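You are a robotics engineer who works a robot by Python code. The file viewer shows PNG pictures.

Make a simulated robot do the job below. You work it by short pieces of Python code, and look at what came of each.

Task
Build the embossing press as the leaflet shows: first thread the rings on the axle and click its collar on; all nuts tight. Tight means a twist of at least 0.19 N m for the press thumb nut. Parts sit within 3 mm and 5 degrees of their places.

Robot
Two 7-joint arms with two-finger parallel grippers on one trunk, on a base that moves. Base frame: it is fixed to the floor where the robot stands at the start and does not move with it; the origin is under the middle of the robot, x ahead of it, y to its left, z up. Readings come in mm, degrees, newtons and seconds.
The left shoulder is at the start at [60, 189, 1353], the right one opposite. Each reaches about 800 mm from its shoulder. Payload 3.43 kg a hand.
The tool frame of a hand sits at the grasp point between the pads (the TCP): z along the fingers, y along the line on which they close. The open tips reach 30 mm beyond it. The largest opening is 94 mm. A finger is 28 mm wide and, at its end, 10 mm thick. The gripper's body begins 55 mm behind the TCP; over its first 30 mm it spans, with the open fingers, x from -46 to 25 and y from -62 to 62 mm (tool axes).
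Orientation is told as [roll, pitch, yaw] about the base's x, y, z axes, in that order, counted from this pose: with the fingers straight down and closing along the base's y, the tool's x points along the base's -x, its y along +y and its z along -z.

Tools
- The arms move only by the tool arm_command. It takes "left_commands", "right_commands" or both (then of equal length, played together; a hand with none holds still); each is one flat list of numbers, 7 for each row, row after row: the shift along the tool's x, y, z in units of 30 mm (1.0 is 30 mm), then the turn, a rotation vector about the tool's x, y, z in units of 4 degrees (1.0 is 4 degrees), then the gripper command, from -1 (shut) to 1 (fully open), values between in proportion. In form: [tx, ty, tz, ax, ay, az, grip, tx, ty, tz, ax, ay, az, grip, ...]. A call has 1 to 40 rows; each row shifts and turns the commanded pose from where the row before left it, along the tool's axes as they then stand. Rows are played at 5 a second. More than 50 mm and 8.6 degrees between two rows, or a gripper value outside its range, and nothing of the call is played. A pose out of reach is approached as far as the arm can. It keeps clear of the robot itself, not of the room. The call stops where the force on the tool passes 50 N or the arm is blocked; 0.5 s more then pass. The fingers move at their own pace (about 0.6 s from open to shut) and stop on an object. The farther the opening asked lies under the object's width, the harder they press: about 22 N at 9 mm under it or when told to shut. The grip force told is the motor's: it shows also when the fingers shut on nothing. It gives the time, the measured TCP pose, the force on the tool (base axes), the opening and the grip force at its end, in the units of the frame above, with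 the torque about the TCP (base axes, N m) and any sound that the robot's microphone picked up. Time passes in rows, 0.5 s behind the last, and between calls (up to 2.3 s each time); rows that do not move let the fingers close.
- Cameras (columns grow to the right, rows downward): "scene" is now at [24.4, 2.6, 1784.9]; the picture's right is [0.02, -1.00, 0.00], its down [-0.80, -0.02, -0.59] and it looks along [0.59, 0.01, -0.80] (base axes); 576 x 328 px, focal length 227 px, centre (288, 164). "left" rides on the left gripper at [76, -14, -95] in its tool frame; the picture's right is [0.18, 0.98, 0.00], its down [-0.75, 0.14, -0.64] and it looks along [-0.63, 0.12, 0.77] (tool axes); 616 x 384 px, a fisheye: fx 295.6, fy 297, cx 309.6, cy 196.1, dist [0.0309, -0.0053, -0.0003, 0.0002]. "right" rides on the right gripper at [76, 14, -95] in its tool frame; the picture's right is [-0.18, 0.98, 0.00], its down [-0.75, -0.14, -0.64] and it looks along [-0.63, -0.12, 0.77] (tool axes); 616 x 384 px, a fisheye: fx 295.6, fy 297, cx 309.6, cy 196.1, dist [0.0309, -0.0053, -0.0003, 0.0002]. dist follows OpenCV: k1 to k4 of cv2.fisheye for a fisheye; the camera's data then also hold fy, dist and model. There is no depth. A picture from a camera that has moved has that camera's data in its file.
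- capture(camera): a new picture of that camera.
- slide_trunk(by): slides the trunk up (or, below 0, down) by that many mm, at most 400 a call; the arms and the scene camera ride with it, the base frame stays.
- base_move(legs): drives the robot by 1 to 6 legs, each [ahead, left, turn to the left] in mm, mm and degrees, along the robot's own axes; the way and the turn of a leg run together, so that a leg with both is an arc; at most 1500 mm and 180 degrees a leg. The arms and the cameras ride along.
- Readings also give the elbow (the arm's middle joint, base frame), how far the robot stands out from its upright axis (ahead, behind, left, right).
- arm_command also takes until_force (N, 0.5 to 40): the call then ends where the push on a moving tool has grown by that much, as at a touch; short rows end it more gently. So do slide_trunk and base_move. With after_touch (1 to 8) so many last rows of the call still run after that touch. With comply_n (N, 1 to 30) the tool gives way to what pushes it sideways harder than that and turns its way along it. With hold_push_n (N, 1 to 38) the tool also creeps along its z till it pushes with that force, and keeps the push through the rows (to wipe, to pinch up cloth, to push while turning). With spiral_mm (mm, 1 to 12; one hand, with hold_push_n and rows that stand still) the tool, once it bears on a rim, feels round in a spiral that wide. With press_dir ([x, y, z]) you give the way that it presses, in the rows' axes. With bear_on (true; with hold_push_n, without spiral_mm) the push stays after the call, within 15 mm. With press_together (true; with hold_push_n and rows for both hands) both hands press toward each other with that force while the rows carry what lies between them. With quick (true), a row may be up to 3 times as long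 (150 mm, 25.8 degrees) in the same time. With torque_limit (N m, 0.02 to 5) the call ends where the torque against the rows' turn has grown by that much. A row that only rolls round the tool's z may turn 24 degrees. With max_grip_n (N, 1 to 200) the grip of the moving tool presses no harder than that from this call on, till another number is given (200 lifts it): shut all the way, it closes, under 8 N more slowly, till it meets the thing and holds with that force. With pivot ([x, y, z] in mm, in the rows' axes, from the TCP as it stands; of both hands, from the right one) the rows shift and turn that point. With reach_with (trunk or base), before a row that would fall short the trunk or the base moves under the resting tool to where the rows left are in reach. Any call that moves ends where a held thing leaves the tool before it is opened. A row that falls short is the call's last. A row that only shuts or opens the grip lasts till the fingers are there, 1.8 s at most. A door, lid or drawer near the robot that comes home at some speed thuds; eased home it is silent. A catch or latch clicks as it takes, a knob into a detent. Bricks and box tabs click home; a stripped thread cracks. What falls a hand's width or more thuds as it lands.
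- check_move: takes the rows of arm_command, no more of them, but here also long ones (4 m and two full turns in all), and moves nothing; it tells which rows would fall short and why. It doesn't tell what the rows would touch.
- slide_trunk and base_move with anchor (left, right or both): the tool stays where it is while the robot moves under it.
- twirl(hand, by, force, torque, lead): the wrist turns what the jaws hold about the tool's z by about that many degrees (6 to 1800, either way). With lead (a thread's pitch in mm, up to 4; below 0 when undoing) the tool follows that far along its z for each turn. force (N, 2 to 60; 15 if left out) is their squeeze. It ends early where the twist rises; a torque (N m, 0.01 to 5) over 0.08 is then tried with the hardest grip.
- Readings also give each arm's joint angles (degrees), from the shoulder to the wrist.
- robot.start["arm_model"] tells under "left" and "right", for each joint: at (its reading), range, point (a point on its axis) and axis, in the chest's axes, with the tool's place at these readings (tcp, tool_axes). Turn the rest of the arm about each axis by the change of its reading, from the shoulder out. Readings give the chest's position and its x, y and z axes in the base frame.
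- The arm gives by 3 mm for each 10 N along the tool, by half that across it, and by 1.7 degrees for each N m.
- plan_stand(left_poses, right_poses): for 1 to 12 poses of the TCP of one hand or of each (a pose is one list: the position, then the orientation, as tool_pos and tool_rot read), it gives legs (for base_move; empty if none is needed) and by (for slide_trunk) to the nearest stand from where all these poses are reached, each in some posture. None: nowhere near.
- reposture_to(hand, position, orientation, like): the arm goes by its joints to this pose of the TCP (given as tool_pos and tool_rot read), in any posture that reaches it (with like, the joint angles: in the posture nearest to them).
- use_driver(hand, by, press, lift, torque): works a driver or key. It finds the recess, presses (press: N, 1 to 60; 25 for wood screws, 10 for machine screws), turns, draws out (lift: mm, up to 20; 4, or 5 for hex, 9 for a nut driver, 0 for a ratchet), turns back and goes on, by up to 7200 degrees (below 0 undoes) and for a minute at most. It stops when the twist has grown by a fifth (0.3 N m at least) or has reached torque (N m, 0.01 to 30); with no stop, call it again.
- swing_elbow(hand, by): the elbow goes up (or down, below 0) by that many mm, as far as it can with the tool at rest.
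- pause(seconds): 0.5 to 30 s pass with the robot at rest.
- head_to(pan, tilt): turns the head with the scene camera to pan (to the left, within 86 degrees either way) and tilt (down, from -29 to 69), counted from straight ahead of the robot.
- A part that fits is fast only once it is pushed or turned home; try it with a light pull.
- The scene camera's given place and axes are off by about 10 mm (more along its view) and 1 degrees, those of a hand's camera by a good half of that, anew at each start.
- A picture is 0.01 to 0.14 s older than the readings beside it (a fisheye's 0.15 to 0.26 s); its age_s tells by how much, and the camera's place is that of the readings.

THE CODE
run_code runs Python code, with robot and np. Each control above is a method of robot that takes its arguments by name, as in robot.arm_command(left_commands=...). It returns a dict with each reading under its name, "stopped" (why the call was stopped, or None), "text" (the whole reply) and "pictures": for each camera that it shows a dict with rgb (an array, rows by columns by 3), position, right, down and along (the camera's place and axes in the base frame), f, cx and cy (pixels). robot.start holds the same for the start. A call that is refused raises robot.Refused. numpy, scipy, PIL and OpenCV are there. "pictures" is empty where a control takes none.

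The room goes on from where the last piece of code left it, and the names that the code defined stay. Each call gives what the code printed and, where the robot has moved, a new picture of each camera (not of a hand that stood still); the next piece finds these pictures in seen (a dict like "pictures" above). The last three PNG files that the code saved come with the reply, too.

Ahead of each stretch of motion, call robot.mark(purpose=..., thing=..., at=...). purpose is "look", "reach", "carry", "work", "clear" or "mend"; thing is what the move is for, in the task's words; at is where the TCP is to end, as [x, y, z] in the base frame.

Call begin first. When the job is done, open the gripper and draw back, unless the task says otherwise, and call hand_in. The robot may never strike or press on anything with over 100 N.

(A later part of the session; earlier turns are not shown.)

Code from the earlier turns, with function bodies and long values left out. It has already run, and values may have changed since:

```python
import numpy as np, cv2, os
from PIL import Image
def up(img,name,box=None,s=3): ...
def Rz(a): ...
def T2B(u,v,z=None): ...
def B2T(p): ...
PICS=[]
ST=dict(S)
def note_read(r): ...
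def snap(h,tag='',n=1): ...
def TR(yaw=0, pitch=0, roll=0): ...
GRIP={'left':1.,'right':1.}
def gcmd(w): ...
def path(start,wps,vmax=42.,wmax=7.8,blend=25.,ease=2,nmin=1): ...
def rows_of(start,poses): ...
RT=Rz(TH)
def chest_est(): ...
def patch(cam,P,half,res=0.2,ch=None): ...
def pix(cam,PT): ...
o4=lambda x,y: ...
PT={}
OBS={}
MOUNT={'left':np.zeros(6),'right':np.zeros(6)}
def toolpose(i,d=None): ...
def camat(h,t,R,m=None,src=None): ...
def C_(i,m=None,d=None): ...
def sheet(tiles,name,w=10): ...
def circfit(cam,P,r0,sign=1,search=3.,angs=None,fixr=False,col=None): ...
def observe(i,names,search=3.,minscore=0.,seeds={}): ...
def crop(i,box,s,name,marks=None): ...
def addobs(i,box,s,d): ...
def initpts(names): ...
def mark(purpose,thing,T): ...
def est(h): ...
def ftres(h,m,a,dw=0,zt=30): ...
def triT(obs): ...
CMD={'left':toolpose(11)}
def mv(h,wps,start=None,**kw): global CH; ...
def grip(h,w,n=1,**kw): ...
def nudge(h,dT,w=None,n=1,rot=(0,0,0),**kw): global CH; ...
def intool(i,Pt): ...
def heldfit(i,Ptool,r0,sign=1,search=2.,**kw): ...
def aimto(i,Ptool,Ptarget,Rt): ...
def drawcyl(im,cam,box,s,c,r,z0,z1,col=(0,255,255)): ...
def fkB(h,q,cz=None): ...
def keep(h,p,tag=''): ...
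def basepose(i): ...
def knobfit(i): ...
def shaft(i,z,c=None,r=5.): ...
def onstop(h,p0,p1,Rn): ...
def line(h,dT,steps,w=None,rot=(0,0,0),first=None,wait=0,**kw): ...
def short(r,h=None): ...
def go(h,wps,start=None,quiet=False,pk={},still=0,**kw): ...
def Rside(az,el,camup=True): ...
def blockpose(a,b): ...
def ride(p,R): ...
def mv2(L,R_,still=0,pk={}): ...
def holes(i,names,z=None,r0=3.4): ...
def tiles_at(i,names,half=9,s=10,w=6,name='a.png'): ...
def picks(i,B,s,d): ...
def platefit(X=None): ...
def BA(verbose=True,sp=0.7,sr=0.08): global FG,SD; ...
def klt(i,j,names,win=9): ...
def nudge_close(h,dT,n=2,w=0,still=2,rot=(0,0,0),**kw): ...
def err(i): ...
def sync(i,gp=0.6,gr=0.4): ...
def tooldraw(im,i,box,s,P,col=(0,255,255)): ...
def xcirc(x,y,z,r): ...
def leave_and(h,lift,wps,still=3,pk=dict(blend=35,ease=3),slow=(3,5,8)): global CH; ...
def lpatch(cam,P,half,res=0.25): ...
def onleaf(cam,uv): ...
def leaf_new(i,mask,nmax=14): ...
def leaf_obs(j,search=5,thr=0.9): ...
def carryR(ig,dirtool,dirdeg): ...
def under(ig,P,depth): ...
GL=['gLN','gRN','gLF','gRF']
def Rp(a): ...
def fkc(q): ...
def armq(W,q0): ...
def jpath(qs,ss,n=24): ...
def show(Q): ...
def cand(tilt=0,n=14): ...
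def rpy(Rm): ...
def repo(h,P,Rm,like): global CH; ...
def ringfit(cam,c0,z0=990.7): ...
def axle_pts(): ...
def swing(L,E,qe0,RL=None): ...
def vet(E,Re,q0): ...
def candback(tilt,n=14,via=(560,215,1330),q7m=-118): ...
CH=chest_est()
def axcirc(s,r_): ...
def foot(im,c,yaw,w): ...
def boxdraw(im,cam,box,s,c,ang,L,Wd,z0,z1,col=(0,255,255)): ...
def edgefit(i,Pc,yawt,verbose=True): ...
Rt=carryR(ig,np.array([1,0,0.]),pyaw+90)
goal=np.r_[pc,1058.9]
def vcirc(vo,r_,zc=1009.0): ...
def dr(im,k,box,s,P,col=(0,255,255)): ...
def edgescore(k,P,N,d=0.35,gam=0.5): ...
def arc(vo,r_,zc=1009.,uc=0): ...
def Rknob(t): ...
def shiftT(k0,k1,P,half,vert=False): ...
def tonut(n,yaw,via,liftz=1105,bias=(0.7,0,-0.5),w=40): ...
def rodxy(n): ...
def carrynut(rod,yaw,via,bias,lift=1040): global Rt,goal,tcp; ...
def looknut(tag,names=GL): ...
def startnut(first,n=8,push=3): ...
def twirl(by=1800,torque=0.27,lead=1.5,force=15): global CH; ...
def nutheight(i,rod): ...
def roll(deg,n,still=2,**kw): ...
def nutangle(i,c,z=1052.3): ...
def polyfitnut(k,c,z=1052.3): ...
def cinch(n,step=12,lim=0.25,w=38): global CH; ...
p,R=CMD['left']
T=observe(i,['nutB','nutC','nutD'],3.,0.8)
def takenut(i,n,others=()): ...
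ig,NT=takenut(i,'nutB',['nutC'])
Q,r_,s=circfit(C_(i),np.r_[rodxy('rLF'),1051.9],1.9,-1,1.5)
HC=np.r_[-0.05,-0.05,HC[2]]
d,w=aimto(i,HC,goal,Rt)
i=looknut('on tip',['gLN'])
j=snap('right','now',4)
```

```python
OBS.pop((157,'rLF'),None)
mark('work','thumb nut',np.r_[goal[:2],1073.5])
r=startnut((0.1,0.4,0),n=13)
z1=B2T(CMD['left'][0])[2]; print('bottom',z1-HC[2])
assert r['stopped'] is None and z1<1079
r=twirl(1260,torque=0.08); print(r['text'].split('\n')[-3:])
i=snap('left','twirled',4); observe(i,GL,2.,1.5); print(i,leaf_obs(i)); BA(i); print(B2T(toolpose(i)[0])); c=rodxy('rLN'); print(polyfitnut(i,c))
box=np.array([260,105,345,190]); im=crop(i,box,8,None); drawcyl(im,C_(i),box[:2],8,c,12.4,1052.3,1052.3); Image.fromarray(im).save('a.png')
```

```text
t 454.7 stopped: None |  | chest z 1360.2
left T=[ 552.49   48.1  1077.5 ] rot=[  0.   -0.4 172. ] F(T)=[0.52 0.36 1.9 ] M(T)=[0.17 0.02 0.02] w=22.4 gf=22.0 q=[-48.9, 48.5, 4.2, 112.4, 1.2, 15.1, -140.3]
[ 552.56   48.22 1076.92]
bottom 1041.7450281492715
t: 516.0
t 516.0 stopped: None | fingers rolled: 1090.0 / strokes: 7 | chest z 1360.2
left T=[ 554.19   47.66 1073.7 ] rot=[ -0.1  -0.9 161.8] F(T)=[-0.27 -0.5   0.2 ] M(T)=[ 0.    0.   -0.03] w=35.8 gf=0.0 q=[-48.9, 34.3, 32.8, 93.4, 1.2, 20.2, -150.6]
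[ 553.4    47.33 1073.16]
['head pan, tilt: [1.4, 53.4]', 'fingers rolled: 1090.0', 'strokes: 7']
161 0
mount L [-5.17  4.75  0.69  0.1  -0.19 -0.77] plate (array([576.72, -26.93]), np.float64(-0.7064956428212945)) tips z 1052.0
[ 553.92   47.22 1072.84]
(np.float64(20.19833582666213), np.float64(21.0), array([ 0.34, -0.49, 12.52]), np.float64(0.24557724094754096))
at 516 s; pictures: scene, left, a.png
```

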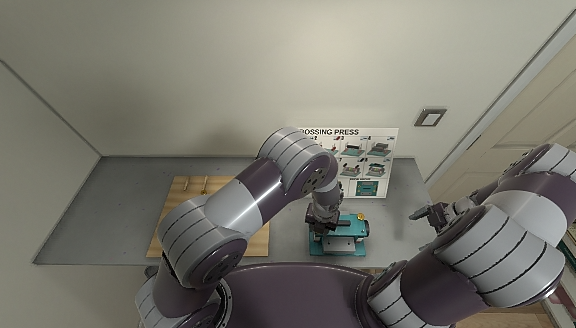

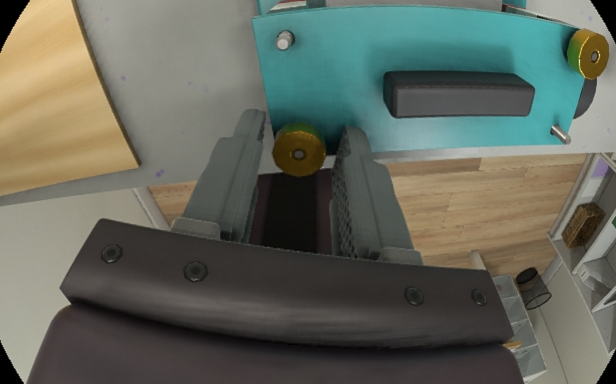

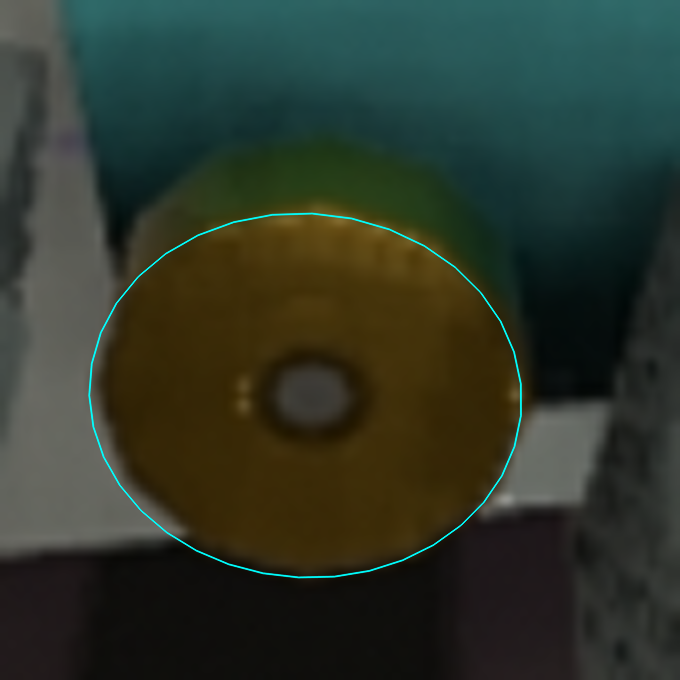

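```python
def yawof(Rm): return np.degrees(np.arctan2(*B2T(-Rm[:,0])[1::-1]))
def windback(deg,pos,w=36):
    """open hand: level it, centre it, roll back by deg (counter-clockwise), and shut"""
    p,R=CMD['left']; R1=TR(yawof(R)); g=gcmd(w); rows=rows_of((p,R),[(T2B(*pos),R1,g)]); n=int(np.ceil(deg/23.5))
    rows+=[0,0,0,0,0,-deg/4/n,g]*n+[0,0,0,0,0,0,g]+[0,0,0,0,0,0,-1]
    r=note_read(robot.arm_command(left_commands=rows)); short(r,'left'); CMD['left']=(T2B(*pos),TR(yawof(R)+deg)); GRIP['left']=-1.; return r
mark('work','thumb nut',np.r_[c,1073])
r=windback(160,np.r_[c+[0.3,0.3],1072.5])
r=roll(96,8,still=0)
i=snap('left','brisk',4); observe(i,GL,2.,1.5); leaf_obs(i); BA(False); print(polyfitnut(i,c))
r=roll(50,25,still=0,torque_limit=0.21)
i=snap('left','slow',4); observe(i,GL,2.,1.5); leaf_obs(i); BA(False); print(polyfitnut(i,c))
```

```text
t 518.6 stopped: None |  | chest z 1360.2
left T=[ 553.14   48.71 1072.  ] rot=[ -0.1  -0.1 -38. ] F(T)=[ 0.13 -0.8   1.  ] M(T)=[0.   0.06 0.03] w=24.1 gf=22.0 q=[-48.9, 33.4, 33.9, 94.0, 0.7, 18.5, 10.2]
t 520.6 stopped: None |  | chest z 1360.3
left T=[ 554.48   48.06 1072.7 ] rot=[  -0.2   -0.2 -133.9] F(T)=[-0.95  0.03  2.5 ] M(T)=[0.01 0.   0.17] w=22.5 gf=22.2 q=[-48.9, 33.5, 34.1, 93.3, 0.3, 19.2, -85.2]
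(np.float64(1.1963012618772773), np.float64(6.0), array([ 4.52, -0.46, 11.98]), np.float64(0.8586170766748991))
t 528.0 stopped: None |  | chest z 1360.3
left T=[ 555.22   48.38 1072.5 ] rot=[  0.2  -0.1 175.8] F(T)=[ 2.07 -1.37  2.  ] M(T)=[ 0.05  0.03 -0.1 ] w=23.7 gf=21.6 q=[-48.8, 33.2, 34.4, 93.3, 0.5, 18.9, -136.0]
(np.float64(20.196165821858905), np.float64(22.5), array([ 0.5 ,  0.09, 12.32]), np.float64(0.1963875962232171))
at 528 s; pictures: scene, left
```

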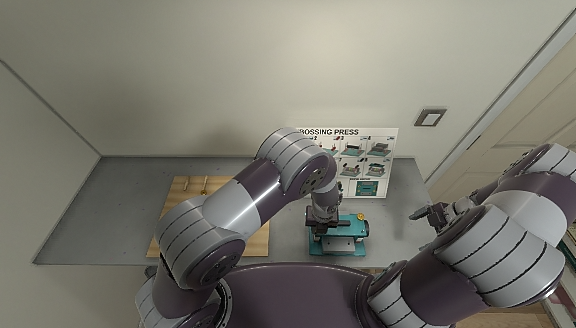

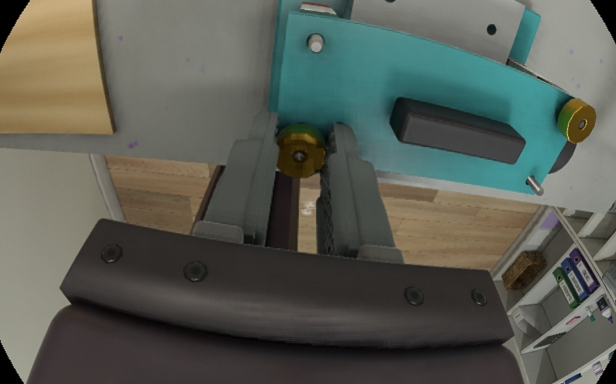

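```python
r=twirl(90,torque=0.20,lead=0.3,force=22); print(r['text'].split('\n')[-4:])
i=snap('left','checked',4); observe(i,GL,2.,1.5); leaf_obs(i); BA(False); print(i,polyfitnut(i,c))
```

```text
t: 543.9
t 543.9 stopped: the twist at the wrist rose to the torque asked for | fingers rolled: 22.0 / strokes: 2 / stopped: the twist at the wrist rose to the torque asked for | chest z 1360.2
left T=[ 554.82   48.68 1072.3 ] rot=[   0.    -0.3 -151.5] F(T)=[ 0.41 -1.03 -0.6 ] M(T)=[-0.02 -0.02  0.  ] w=37.4 gf=0.1 q=[-48.7, 33.2, 34.5, 93.1, 1.0, 19.2, -103.7]
[ 553.95   48.9  1072.29]
['head pan, tilt: [1.4, 53.4]', 'fingers rolled: 22.0', 'strokes: 2', 'stopped: the twist at the wrist rose to the torque asked for']
164 (np.float64(22.400490348356417), np.float64(24.0), array([ 0.26, -0.18, 11.79]), np.float64(0.5258332943804689))
at 544 s; pictures: scene, left
```

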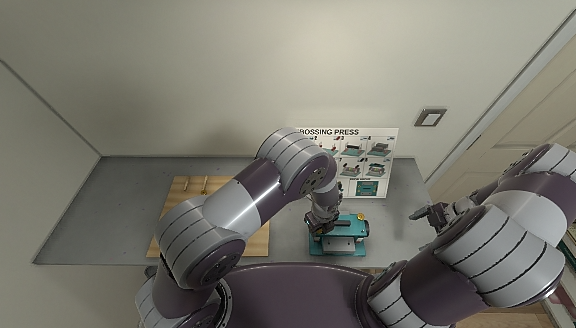

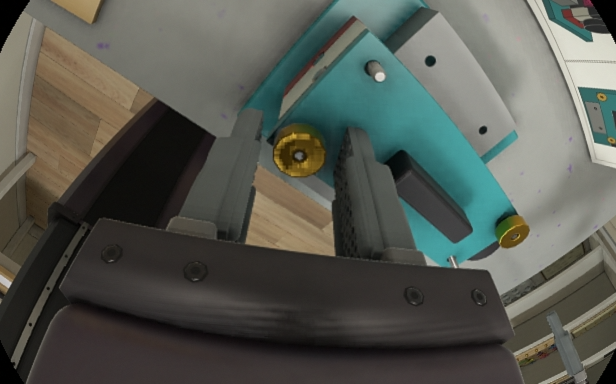

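```python
def cinch(deg,n,w=38):
    """shut, one brisk turn with the full grip, open"""
    global CH
    go_=gcmd(w); rows=[0,0,0,0,0,0,-1]*2+[0,0,0,0,0,deg/4/n,-1]*n+[0,0,0,0,0,0.5,go_]+[0,0,0,0,0,0,go_]
    r=note_read(robot.arm_command(left_commands=rows)); short(r,'left'); CH=chest_est(); p,R=CMD['left']; CMD['left']=(p,TR(yawof(R)-deg-2)); GRIP['left']=go_; return r
r=cinch(56,4)
i=snap('left','cinched',4); observe(i,GL,2.,1.5); leaf_obs(i); BA(i); print(i,polyfitnut(i,c))
T=[]
for k in [k for k in range(160,len(PICS)) if PICS[k]['cam']=='left']:
    im=np.ascontiguousarray(patch(C_(k),np.r_[c,1052.3],15,.1)[:300,:300]); im=np.clip(255*(im/255.)**0.6,0,255).astype(np.uint8); cv2.putText(im,str(k),(2,14),0,.5,(255,0,0),1); T.append(im)
Image.fromarray(np.hstack(T)).save('a.png')
```

```text
t 545.9 stopped: None |  | chest z 1360.2
left T=[ 553.4    48.89 1071.5 ] rot=[  0.2   0.2 150.2] F(T)=[ 0.2   0.37 -0.6 ] M(T)=[-0.03 -0.04  0.01] w=38.5 gf=0.1 q=[-49.1, 32.8, 35.1, 93.0, 0.2, 18.9, -161.0]
mount L [-5.13  4.73  0.61  0.1  -0.19 -0.77] plate (array([576.68, -26.98]), np.float64(-0.705299858498482)) tips z 1052.0
165 (np.float64(17.394211683473223), np.float64(18.0), array([ 0.23,  0.44, 12.4 ]), np.float64(0.2230275115868814))
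at 546 s; pictures: scene, left, a.png
```

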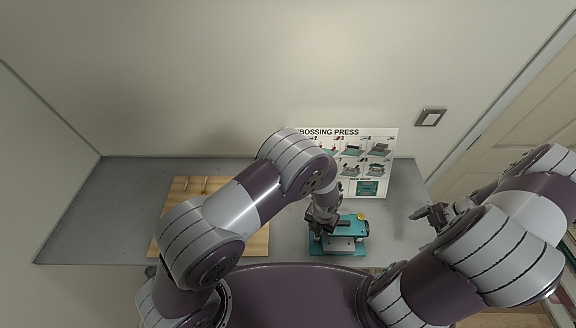

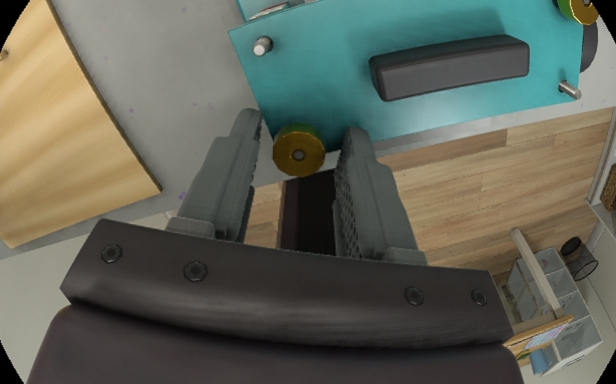

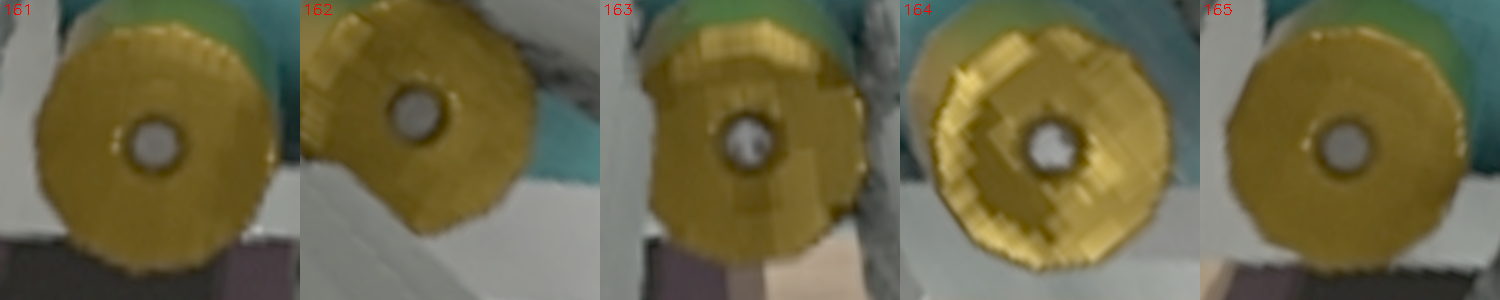

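```python
for k in [k for k in OBS if k[0] in (162,163)]: OBS.pop(k)
BA(False); print(MOUNT['left'],platefit()[:2])
mark('clear','thumb nut',np.r_[rodxy('rLN'),1103])
i=tonut('nutC',20,[((615,210,1100),TR(225),40),((700,400,1065),TR(315),40)],liftz=1100,bias=(0.5,-0.8,0))
T=observe(i,['nutC','nutD'],3.,0.8); sheet(T,'a.png',7); print(leaf_obs(i)); BA(i); print(intool(i,PT['nutC']))
j=snap('right','now',4); up(PICS[j]['rgb'][::-1,::-1].copy(),'c.png',(250,70,380,180),7)
```

```text
[-5.17  4.75  0.7   0.1  -0.19 -0.77] (array([576.73, -26.94]), np.float64(-0.7056636600384951))
Traceback (most recent call last):
  File "code175", line 4, in <module>
    i=tonut('nutC',20,[((615,210,1100),TR(225),40),((700,400,1065),TR(315),40)],liftz=1100,bias=(0.5,-0.8,0))
  File "code151", line 6, in tonut
    r=leave_and('left',liftz,via+[(tgt+[0,-4,48],Rg,w),(tgt+[0,0,25],Rg,w),(tgt,Rg,w)],pk=dict(blend=35,ease=4))
  File "code80", line 13, in leave_and
    r=note_read(robot.arm_command(**{h+'_commands':rows_of((p,R),ps)})); GRIP[h]=g; print('rows',len(ps)); short(r,h)
                ~~~~~~~~~~~~~~~~~^^^^^^^^^^^^^^^^^^^^^^^^^^^^^^^^^^^^^
Refused: commands must be a list of 7 to 280 entries
at 546 s; pictures: none, as the robot has not moved
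```

```python
def flow(wps,still=3,**pk):
    global CH
    p,R=CMD['left']; g=GRIP['left']; W=[]
    for w in wps:
        g=g if len(w)<3 else gcmd(w[2]); W.append((T2B(*w[0]),w[1],g))
    ps=path((p,R,GRIP['left']),W,**dict(dict(blend=35,ease=3,wmax=8.4),**pk)); ps+=[ps[-1]]*still; print('rows',len(ps))
    r=note_read(robot.arm_command(left_commands=rows_of((p,R),ps))); GRIP['left']=g; short(r,'left'); CMD['left']=ps[-1][:2] if r['stopped'] is None else est('left'); CH=chest_est(); return r
tgt=np.r_[PT['nutC'][:2],984.5]+[0.5,-0.8,0]; y0=yawof(CMD['left'][1]); print(y0); P0=B2T(CMD['left'][0])
mark('reach','thumb nut',tgt)
r=flow([(np.r_[P0[:2],1102],TR(y0+12),40),((620,220,1100),TR(240)),((715,430,1055),TR(325)),(tgt+[0,0,32],TR(368)),(tgt,TR(370))])
i=snap('left','nutC',4); print(i,err(i))
T=observe(i,['nutC','nutD'],3.,0.8); sheet(T,'a.png',7); print(leaf_obs(i)); BA(i); print(intool(i,PT['nutC']))
j=snap('right','now',4); up(PICS[j]['rgb'][::-1,::-1].copy(),'c.png',(250,70,380,180),7)
```

```text
150.54545469483747
rows 33
t 552.6 stopped: None |  | chest z 1361.1
left T=[749.88 508.41 979.5 ] rot=[-0.6  0.4  9.4] F(T)=[ 1.1 -0.2  0.9] M(T)=[ 0.    0.   -0.01] w=39.5 gf=0.2 q=[22.4, 65.2, 22.8, 60.7, 0.8, 31.7, -13.7]
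166 (array([-0.08, -2.13, -4.55]), array([-0.54,  0.28, -0.57]))
0
mount L [-5.17  4.76  0.7   0.1  -0.19 -0.77] plate (array([576.73, -26.94]), np.float64(-0.7063021732908076)) tips z 1051.9
166 left 1 rms 0.04 [-0.18  0.14 -0.08  0.    0.    0.  ] []
[-0.34  2.93 18.  ]
at 553 s; pictures: scene, left, a.png, c.png
```

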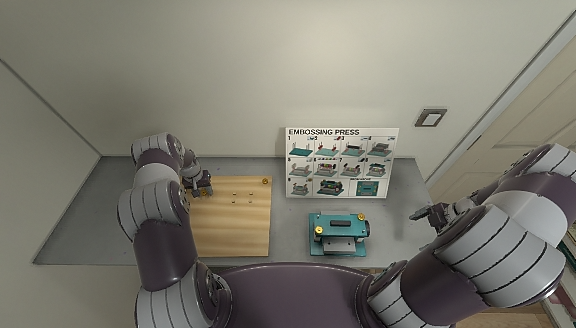

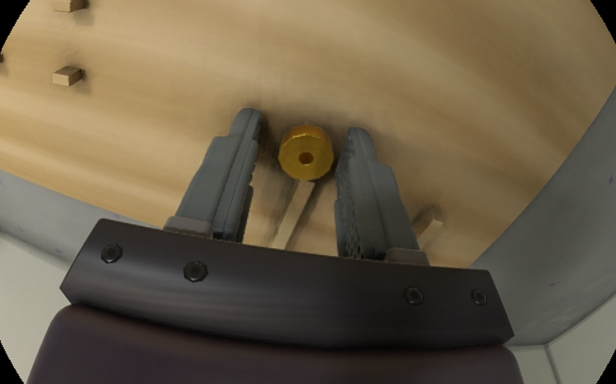

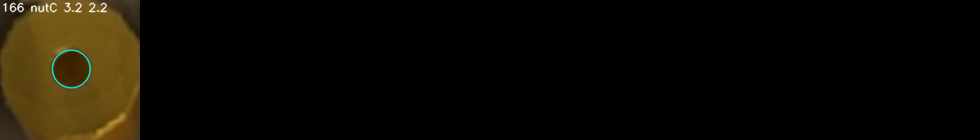

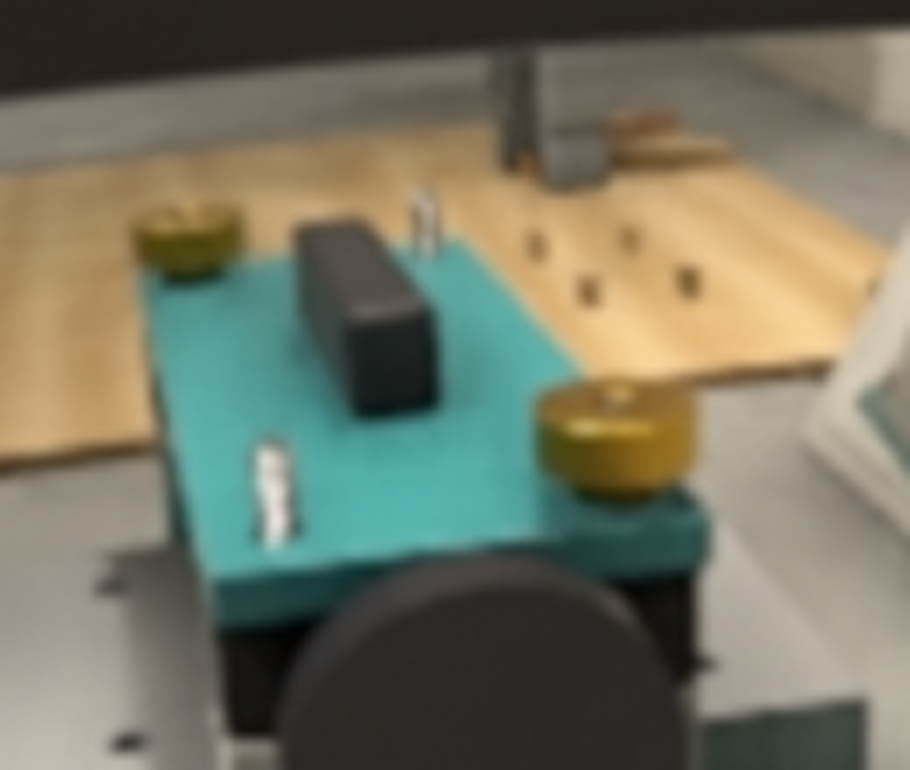

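```python
r=nudge('left',(0,1.8,1.5),w=32,n=2,rot=(0.3,-0.15,0),still=2)
i=snap('left','nutC',4); print(i,err(i)); observe(i,['nutC'],3.,0.8); BA(i); print(intool(i,PT['nutC']))
def takenut(i,n,others=()):
    t=B2T(toolpose(i)[0]); d=np.r_[(PT[n]-t)[:2],np.clip(983.0-t[2],-3,2)]; w=-0.6*err(i)[1]; print(d)
    nudge_close('left',d,1 if np.abs(d).max()<1.6 else 2,rot=(w[0],w[1],0))
    ig=snap('left',n+' held',4); print(ig,err(ig)); observe(ig,list(others),3.,0.8); leaf_obs(ig); BA(ig)
    P=intool(ig,PT[n]); Q,r_,s=heldfit(ig,P,3.4); print('pred',P,'seen',Q,r_,s)
    return ig,Q
ig,NT=takenut(i,'nutC'); HC=NT+[0,0,13.8]; print(HC)
```

```text
t 553.5 stopped: None |  | chest z 1361.1
left T=[751.12 510.24 982.6 ] rot=[-0.1  0.1  9.7] F(T)=[ 0.26  0.18 -0.9 ] M(T)=[ 0.   -0.01 -0.01] w=31.7 gf=0.0 q=[22.5, 64.8, 22.7, 60.8, 0.0, 31.6, -12.8]
  aim [749.02 510.47 986.  ] fk [750.3  509.01 985.11] rot err [-0.15  0.08 -0.25]
168 (array([ 1.94, -1.07, -2.44]), array([-0.25,  0.19, -0.25]))
mount L [-5.17  4.76  0.69  0.1  -0.19 -0.77] plate (array([576.73, -26.93]), np.float64(-0.7085517242492125)) tips z 1052.0
168 left 1 rms 0.16 [-0.83  0.22 -0.44  0.    0.   -0.  ] []
[ 1.55  0.09 21.25]
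[-1.56 -0.15 -0.12]
t 554.6 stopped: None |  | chest z 1361.2
left T=[749.47 508.4  981.5 ] rot=[ 0.1 -0.1  9.7] F(T)=[ 1.26 -0.04  1.9 ] M(T)=[ 0.    0.03 -0.02] w=23.5 gf=22.4 q=[22.5, 64.2, 23.3, 61.5, 0.0, 30.7, -12.8]
169 (array([ 1.19, -2.06, -3.01]), array([-0.29,  0.06, -0.27]))
mount L [-5.17  4.76  0.69  0.1  -0.19 -0.77] plate (array([576.73, -26.93]), np.float64(-0.7085538654375148)) tips z 1052.0
pred [-0.04  1.16 21.  ] seen [ 0.85  0.02 21.  ] 3.2044547769089387 1.6719754097388035
[ 0.85  0.02 34.8 ]
at 555 s; pictures: scene, left
```

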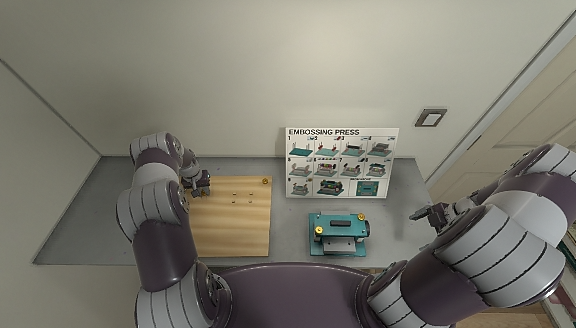

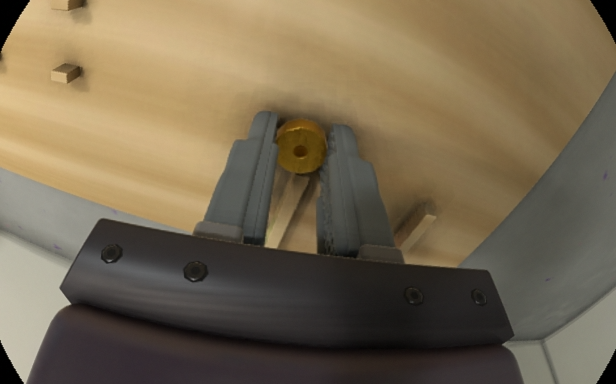

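```python
i=carrynut('rRN',88,[((640,230,1112),TR(48)),((560,-10,1116),TR(80))],(0.7,1.0,0.0))
Q,r_,s=circfit(C_(i),np.r_[rodxy('rRF'),1051.9],1.9,-1,1.5); print('RF tip',Q-np.r_[rodxy('rRF'),1051.9],r_,s)
j=snap('right','now',4); up(PICS[j]['rgb'][::-1,::-1].copy(),'c.png',(250,70,380,180),7)
```

```text
rows 27
t 560.1 stopped: None |  | chest z 1360.3
left T=[ 550.23 -100.25 1092.3 ] rot=[ 0.2  0.3 87.8] F(T)=[ 0.82  0.04 -1.  ] M(T)=[ 0.02 -0.   -0.03] w=23.5 gf=22.2 q=[-60.6, 50.7, 20.6, 67.7, 0.7, 40.6, 147.9]
170 (array([-1.14, -0.76,  0.59]), array([-0.39,  0.24, -0.16]))
17
mount L [-5.16  4.77  0.69  0.1  -0.19 -0.77] plate (array([576.74, -26.93]), np.float64(-0.7080278781542391)) tips z 1052.0
170 left 18 rms 0.09 [-0.45 -0.49  0.   -0.01 -0.01  0.02] []
bore (array([ 0.97,  0.12, 21.  ]), np.float64(3.4331486347038864), np.float64(2.878773248826765))
to go (array([ 0.89,  0.25, -5.59]), array([ 0.4 , -0.23,  0.14]))
RF tip [-0.07  0.04  0.  ] 1.9988975884219964 5.3401197956641635
at 560 s; pictures: scene, left, a.png, c.png
```

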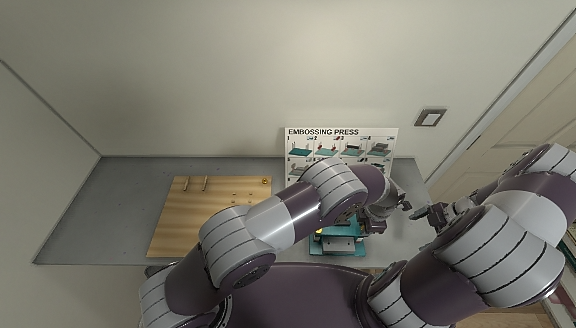

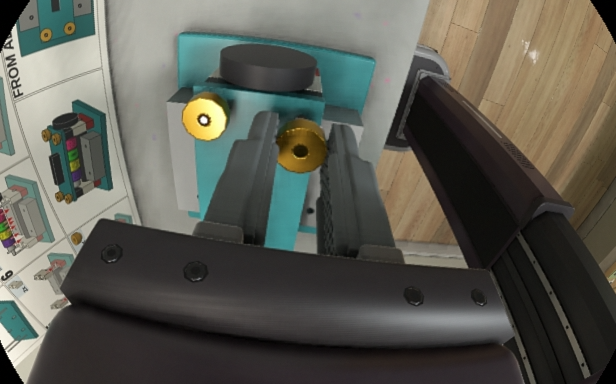

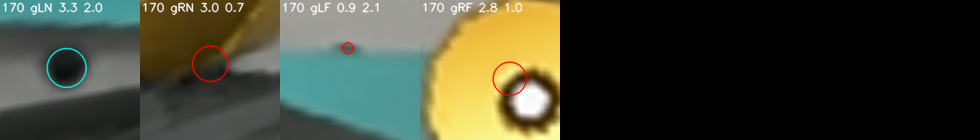

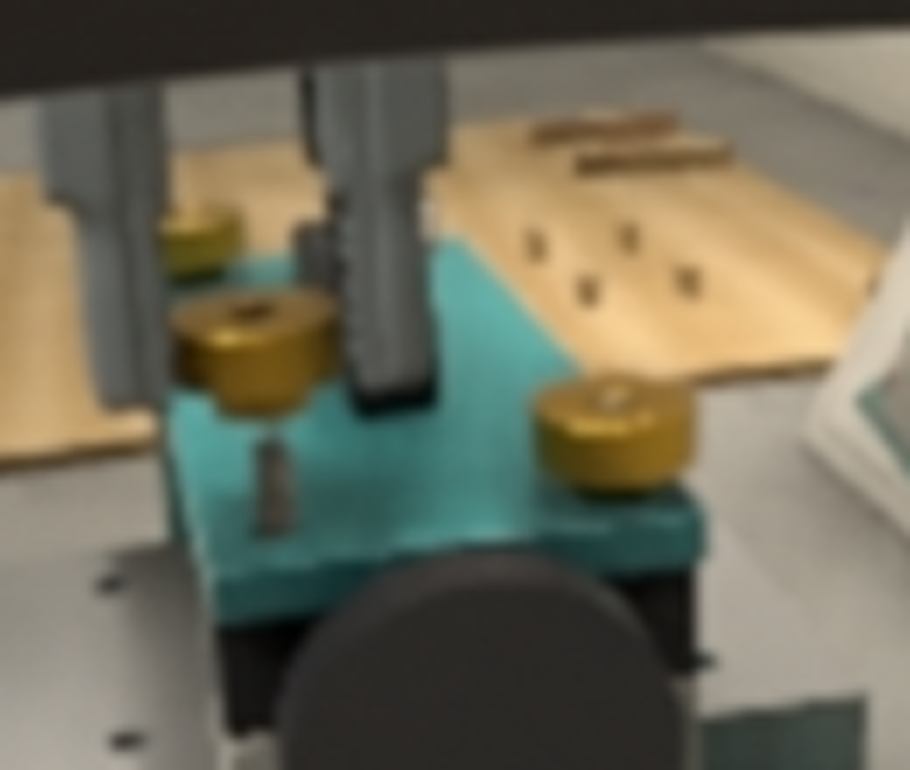

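```python
r=line('left',(0,0,-14.5),[1,1.5,1.5,1,1,1,1.5,1.5,1.5,1.5,1.5],first=(0.5,0.15,0),rot=(0.25,-0.15,0),until_force=3)
i=looknut('on tip',['gLN'])
j=snap('right','now',4); up(PICS[j]['rgb'][::-1,::-1].copy(),'c.png',(250,70,380,180),7)
print('hand axis off rod',B2T(toolpose(i)[0]+toolpose(i)[1]@[0,0,26])[:2]-goal[:2])
```

```text
t 562.0 stopped: stopped in row 7 (left hand): the force on the tool changed by as much as was asked; the commanded pose now lies on the row's line, as far along as the tool got |  | chest z 1360.3
left T=[ 551.03  -99.08 1086.9 ] rot=[-0.3 -0.1 87.8] F(T)=[-1.15 -1.38  0.3 ] M(T)=[-0.01 -0.01  0.  ] w=23.5 gf=22.2 q=[-60.7, 51.3, 20.8, 67.4, -0.3, 40.4, 148.7]
  aim [ 552.06  -99.62 1077.2 ] cmd [ 552.06  -99.62 1085.5 ] fk [ 550.75  -98.61 1087.04] rot err [-0.12 -0.05 -0.18]
172 (array([-1.08,  0.53,  1.57]), array([-0.15, -0.07, -0.16]))
17
mount L [-5.16  4.78  0.67  0.1  -0.19 -0.77] plate (array([576.75, -26.91]), np.float64(-0.7080849109398932)) tips z 1052.0
172 left 18 rms 0.08 [-0.54 -0.99  0.14 -0.02 -0.03  0.02] []
bore (array([ 0.94,  0.14, 21.  ]), np.float64(3.4221969651264206), np.float64(2.9107270082182026))
to go (array([ 0.42, -0.69, -0.51]), array([-0.08,  0.25,  0.13]))
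hand axis off rod [-0.26  1.58]
at 562 s; pictures: scene, left, a.png, c.png
```

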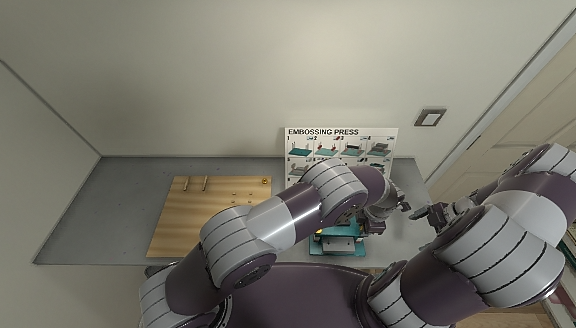

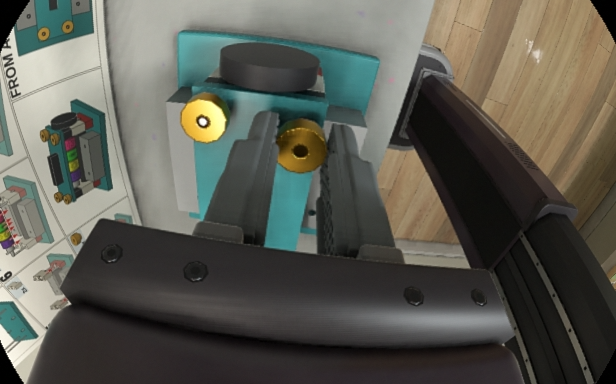

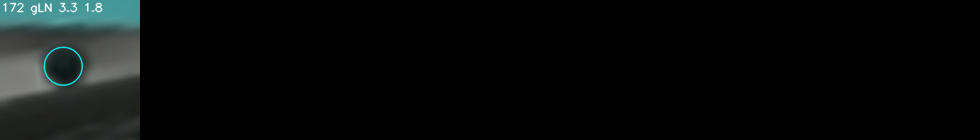

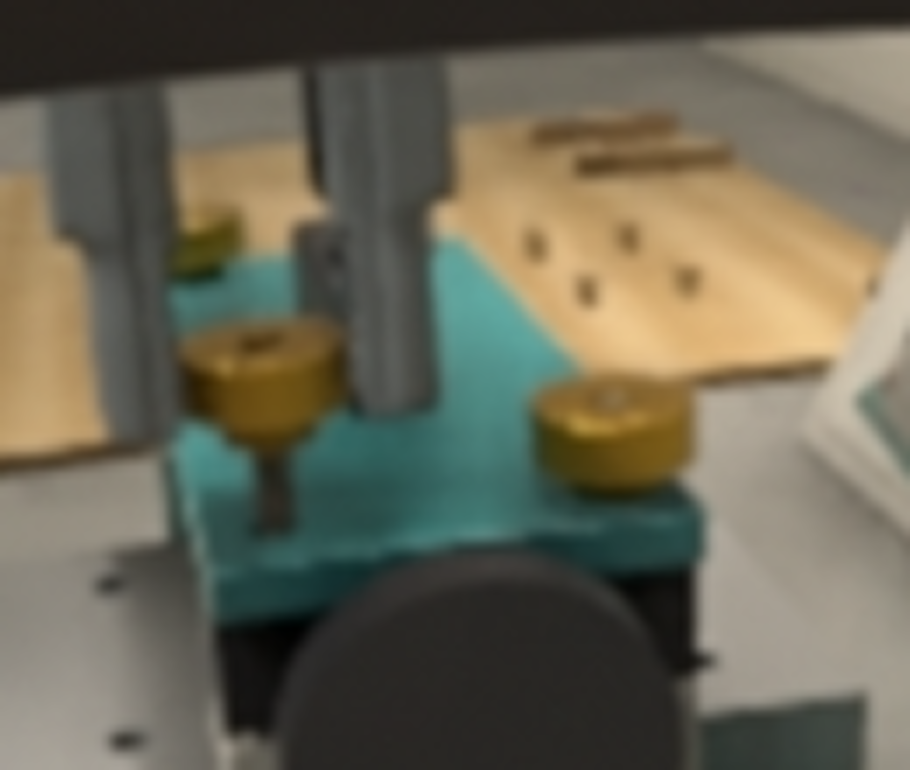

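```python
NT=np.array([0.6,0.1,21.5]); HC=NT+[0,0,13.8]
r=line('left',(0,0,-9.5),[0.8,1,1,1.2,1.5,1.5,1.5,1.5],first=(0.4,-0.95,0.4),wait=2,until_force=3)
i=looknut('on tip',['gLN'])
print('hand axis off rod',B2T(toolpose(i)[0]+toolpose(i)[1]@[0,0,26])[:2]-goal[:2])
```

```text
t 564.8 stopped: stopped in row 10 (left hand): the force on the tool changed by as much as was asked; the commanded pose now lies on the row's line, as far along as the tool got |  | chest z 1360.3
left T=[ 550.83 -100.5  1078.4 ] rot=[-0.2 -0.2 87.8] F(T)=[ 0.24  0.59 -0.8 ] M(T)=[0.04 0.01 0.01] w=23.7 gf=22.1 q=[-60.9, 52.9, 20.7, 66.3, -0.4, 40.1, 148.9]
  aim [ 552.46 -100.57 1076.4 ] cmd [ 552.46 -100.57 1076.55] fk [ 550.16 -100.57 1077.9 ] rot err [ 0.   -0.06 -0.26]
174 (array([-1.8 , -0.09,  0.96]), array([-0.01, -0.06, -0.2 ]))
17
mount L [-5.16  4.79  0.66  0.11 -0.19 -0.77] plate (array([576.75, -26.9 ]), np.float64(-0.7084818786907022)) tips z 1052.0
174 left 18 rms 0.07 [-0.43 -0.64  0.4  -0.03 -0.04  0.05] []
bore (array([-0.84, -0.13, 21.5 ]), np.float64(2.12966835785694), np.float64(2.5603981442833685))
to go (array([0.7 , 0.29, 9.29]), array([-0.21,  0.25,  0.15]))
hand axis off rod [-0.46  0.4 ]
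at 565 s; pictures: scene, left, a.png
```

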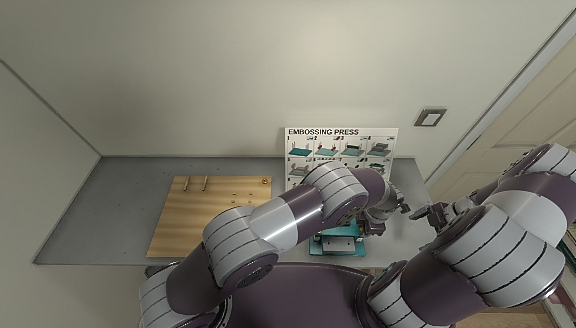

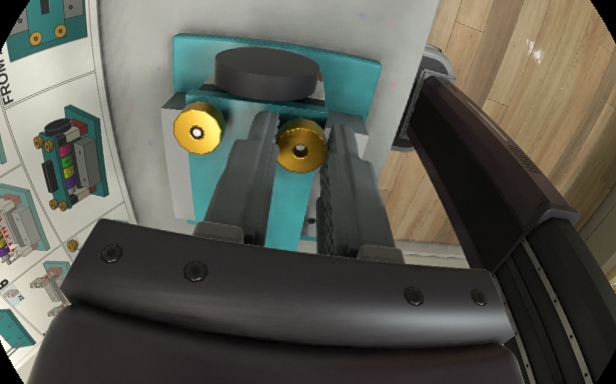

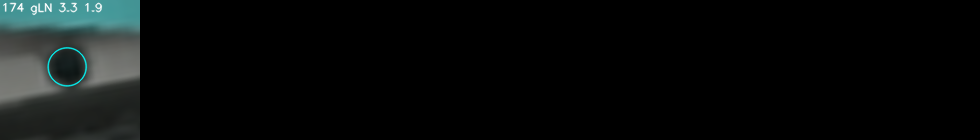

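```python
def stroke(n=13,push=2):
    rows=[]
    for a in [3]+[5.9]*(n-2)+[4]: rows+=[0,0,0,0,0,a,-1]
    r=note_read(robot.arm_command(left_commands=rows,hold_push_n=push,torque_limit=0.15)); short(r,'left'); CMD['left']=est('left'); GRIP['left']=-1.; print(B2T(CMD['left'][0])); return r
def back(n=13,w=32,d=(0,0,0)):
    g=gcmd(w); p,R=CMD['left']; rows=[0,0,0,0,0,0,g]
    if np.abs(d).max()>0: rows+=rows_of((p,R),[(p+RT@np.array(d,float),R,g)])
    for a in [3]+[5.9]*(n-2)+[4]: rows+=[0,0,0,0,0,-a,g]
    rows+=[0,0,0,0,0,0,-1]
    r=note_read(robot.arm_command(left_commands=rows)); short(r,'left'); CMD['left']=est('left'); GRIP['left']=-1.; print(B2T(CMD['left'][0])); return r
c=rodxy('rRN'); mark('work','thumb nut',np.r_[c,1073.5])
r=startnut((0.3,-0.3,0),n=13); assert r['stopped'] is None
r=back(); assert r['stopped'] is None
r=stroke(); assert r['stopped'] is None
i=snap('left','stroke',4); observe(i,GL,2.,1.5); print(i,leaf_obs(i)); print(B2T(toolpose(i)[0])-np.r_[c,0],heldfit(i,NT,3.2))
j=snap('right','now',4); up(PICS[j]['rgb'][::-1,::-1].copy(),'c.png',(250,70,380,180),7)
for k in [k for k in OBS if k[0]==i]: OBS.pop(k)
```

```text
t 568.1 stopped: None |  | chest z 1360.3
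left T=[ 550.73 -102.3  1077.6 ] rot=[ -0.1  -0.1 160.1] F(T)=[1.52 0.14 1.9 ] M(T)=[-0.03 -0.01  0.04] w=22.4 gf=21.8 q=[-60.8, 52.9, 21.4, 65.3, 0.1, 40.3, -139.2]
[ 550.65 -102.02 1077.16]
t 571.8 stopped: None |  | chest z 1360.3
left T=[ 550.61 -102.23 1077.8 ] rot=[-0.1 -0.1 87.9] F(T)=[-2.55 -0.55  0.4 ] M(T)=[-0.01  0.09 -0.01] w=23.8 gf=22.1 q=[-60.8, 52.4, 22.2, 64.9, -0.2, 40.3, 148.7]
[ 550.99 -101.75 1077.64]
t 574.9 stopped: None |  | chest z 1360.5
left T=[ 551.41 -100.01 1076.5 ] rot=[  0.   -0.1 160.1] F(T)=[-1.71  0.85  3.9 ] M(T)=[ 0.03  0.08 -0.02] w=23.8 gf=22.1 q=[-60.7, 52.6, 22.5, 64.3, 0.2, 40.6, -139.3]
[ 551.19 -101.06 1076.34]
175 0
[   0.47    0.48 1076.06] (array([-2.07, -0.97, 21.5 ]), np.float64(1.6762066612810835), np.float64(3.12104725213238))
at 575 s; pictures: scene, left, c.png
```

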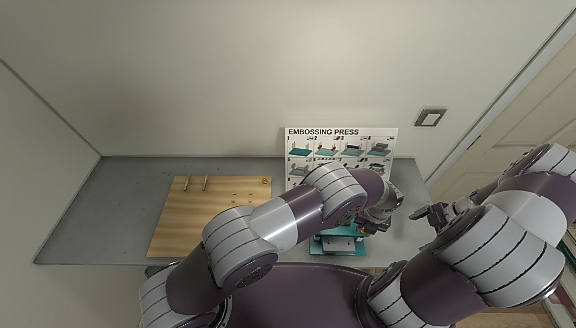

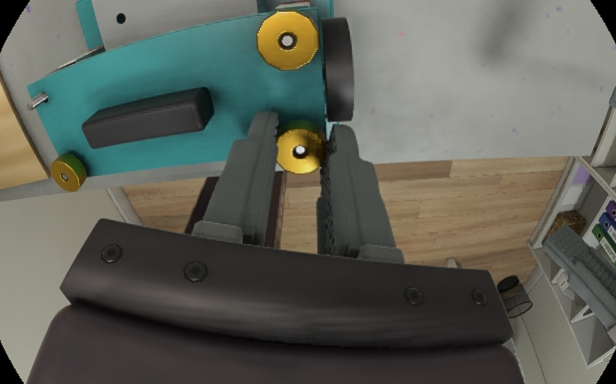

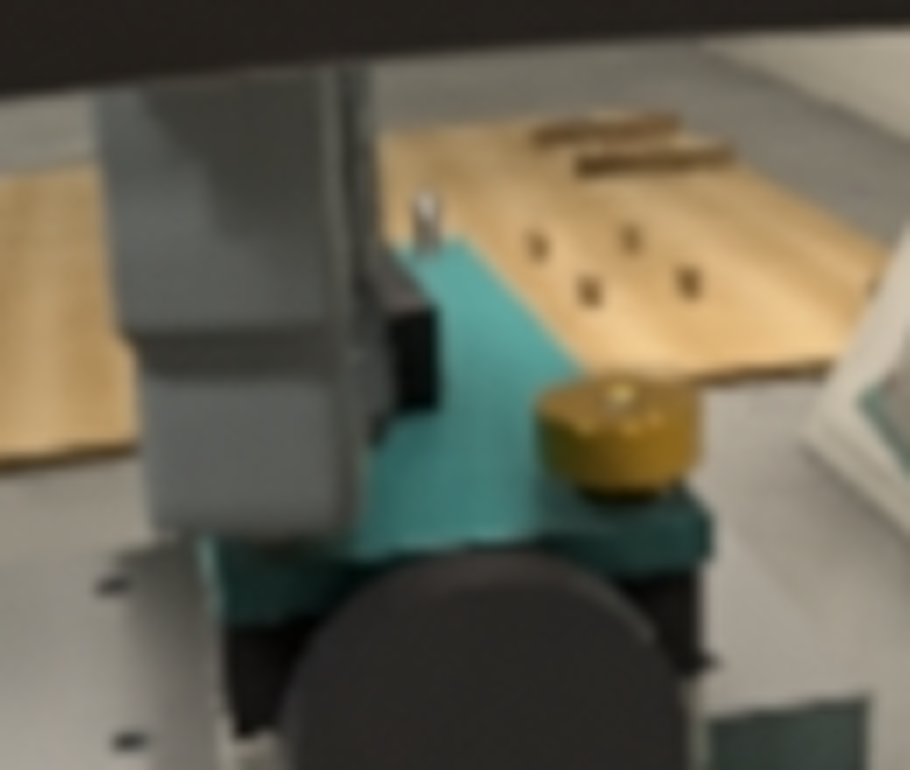

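```python
r=back(); assert r['stopped'] is None
r=stroke()
r=twirl(720,torque=0.20,lead=1.5,force=22); print(r['text'].split('\n')[-3:])
i=snap('left','twirled',4); observe(i,GL,2.,1.8); print(i,leaf_obs(i)); BA(i); print(B2T(toolpose(i)[0])-np.r_[c,0],polyfitnut(i,c))
box=np.array([260,105,345,190]); im=crop(i,box,8,None); drawcyl(im,C_(i),box[:2],8,c,12.4,1052.3,1052.3); Image.fromarray(im).save('a.png')
```

```text
t 578.8 stopped: None |  | chest z 1360.4
left T=[ 551.83  -99.68 1076.4 ] rot=[ 0.2 -0.2 88. ] F(T)=[-3.19  1.25  0.4 ] M(T)=[0.01 0.01 0.01] w=22.4 gf=22.1 q=[-60.6, 52.5, 23.0, 63.8, 0.3, 40.8, 148.4]
[ 551.65 -100.7  1075.85]
t 581.9 stopped: None |  | chest z 1360.5
left T=[ 551.16 -102.69 1076.1 ] rot=[ -0.1  -0.2 159.9] F(T)=[-2.08  1.05  2.5 ] M(T)=[0.02 0.02 0.02] w=22.8 gf=22.1 q=[-60.8, 52.5, 23.2, 63.5, 0.1, 40.8, -139.6]
[ 550.92 -102.4  1075.67]
t: 627.2
t 627.2 stopped: the twist at the wrist rose to the torque asked for | fingers rolled: 614.0 / strokes: 6 / stopped: the twist at the wrist rose to the torque asked for | chest z 1360.4
left T=[ 550.99 -103.16 1075.6 ] rot=[ -0.2  -0.4 -41.7] F(T)=[-0.25  0.13  0.2 ] M(T)=[-0.02  0.02  0.01] w=35.4 gf=0.0 q=[-60.9, 51.7, 24.3, 63.7, 0.1, 39.7, 19.0]
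[ 549.92 -102.39 1074.86]
['fingers rolled: 614.0', 'strokes: 6', 'stopped: the twist at the wrist rose to the torque asked for']
177 13
mount L [-5.15  4.79  0.65  0.11 -0.19 -0.77] plate (array([576.76, -26.9 ]), np.float64(-0.7077893576328215)) tips z 1052.0
177 left 14 rms 0.08 [-0.21  0.58 -0.38  0.01  0.02 -0.03] []
[  -0.77   -0.53 1074.97] (np.float64(11.24038805118826), np.float64(12.0), array([ 0.16, -0.5 , 12.58]), np.float64(0.32086889808743635))
at 627 s; pictures: scene, left, a.png
```

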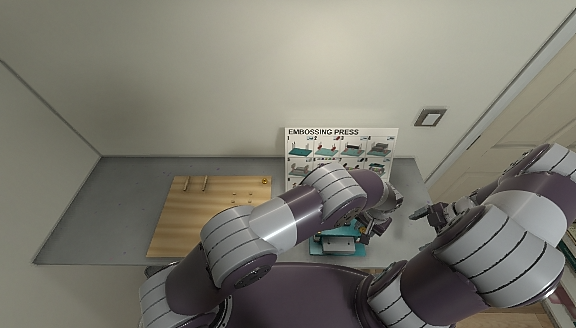

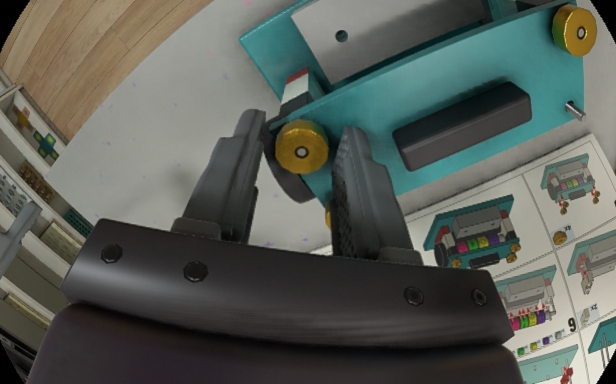

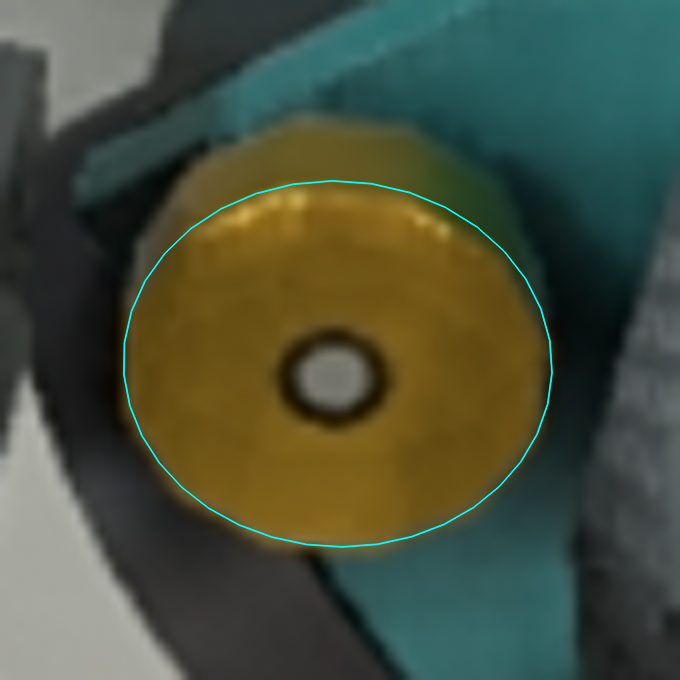

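```python
def cinch(deg,n,d=(0,0,0),w=38):
    """settle on the nut, shut, one brisk turn with the full grip, open"""
    global CH
    p,R=CMD['left']; go_=gcmd(w); p1=p+RT@np.array(d,float); R1=TR(yawof(R))
    rows=rows_of((p,R),[(p1,R1,gcmd(30))])+[0,0,0,0,0,0,-1]*2+[0,0,0,0,0,deg/4/n,-1]*n+[0,0,0,0,0,0.5,go_]+[0,0,0,0,0,0,go_]
    r=note_read(robot.arm_command(left_commands=rows)); short(r,'left'); CH=chest_est(); CMD['left']=(p1,TR(yawof(R)-deg-2)); GRIP['left']=go_; return r
r=cinch(84,6,d=(0.6,0.3,-2.5))
i=snap('left','cinched',4); observe(i,GL,2.,1.8); leaf_obs(i); BA(i); print(i,polyfitnut(i,c),B2T(toolpose(i)[0])-np.r_[c,0])
```

```text
t 629.8 stopped: None |  | chest z 1360.4
left T=[ 551.   -100.03 1071.4 ] rot=[   0.    -0.1 -127.9] F(T)=[-0.83  0.69  0.3 ] M(T)=[-0.01 -0.02  0.03] w=38.5 gf=0.0 q=[-60.8, 52.3, 24.1, 63.3, 0.0, 40.1, -67.1]
mount L [-5.09  4.78  0.55  0.1  -0.18 -0.76] plate (array([576.68, -26.91]), np.float64(-0.7135464908326088)) tips z 1052.1
178 left 6 rms 0.32 [ 2.43  1.79  0.56  0.   -0.07  0.17] []
178 (np.float64(22.086215595938025), np.float64(22.5), array([ 1.45,  1.33, 12.55]), np.float64(1.8594354781948015)) [   2.      2.17 1072.04]
at 630 s; pictures: scene, left
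```

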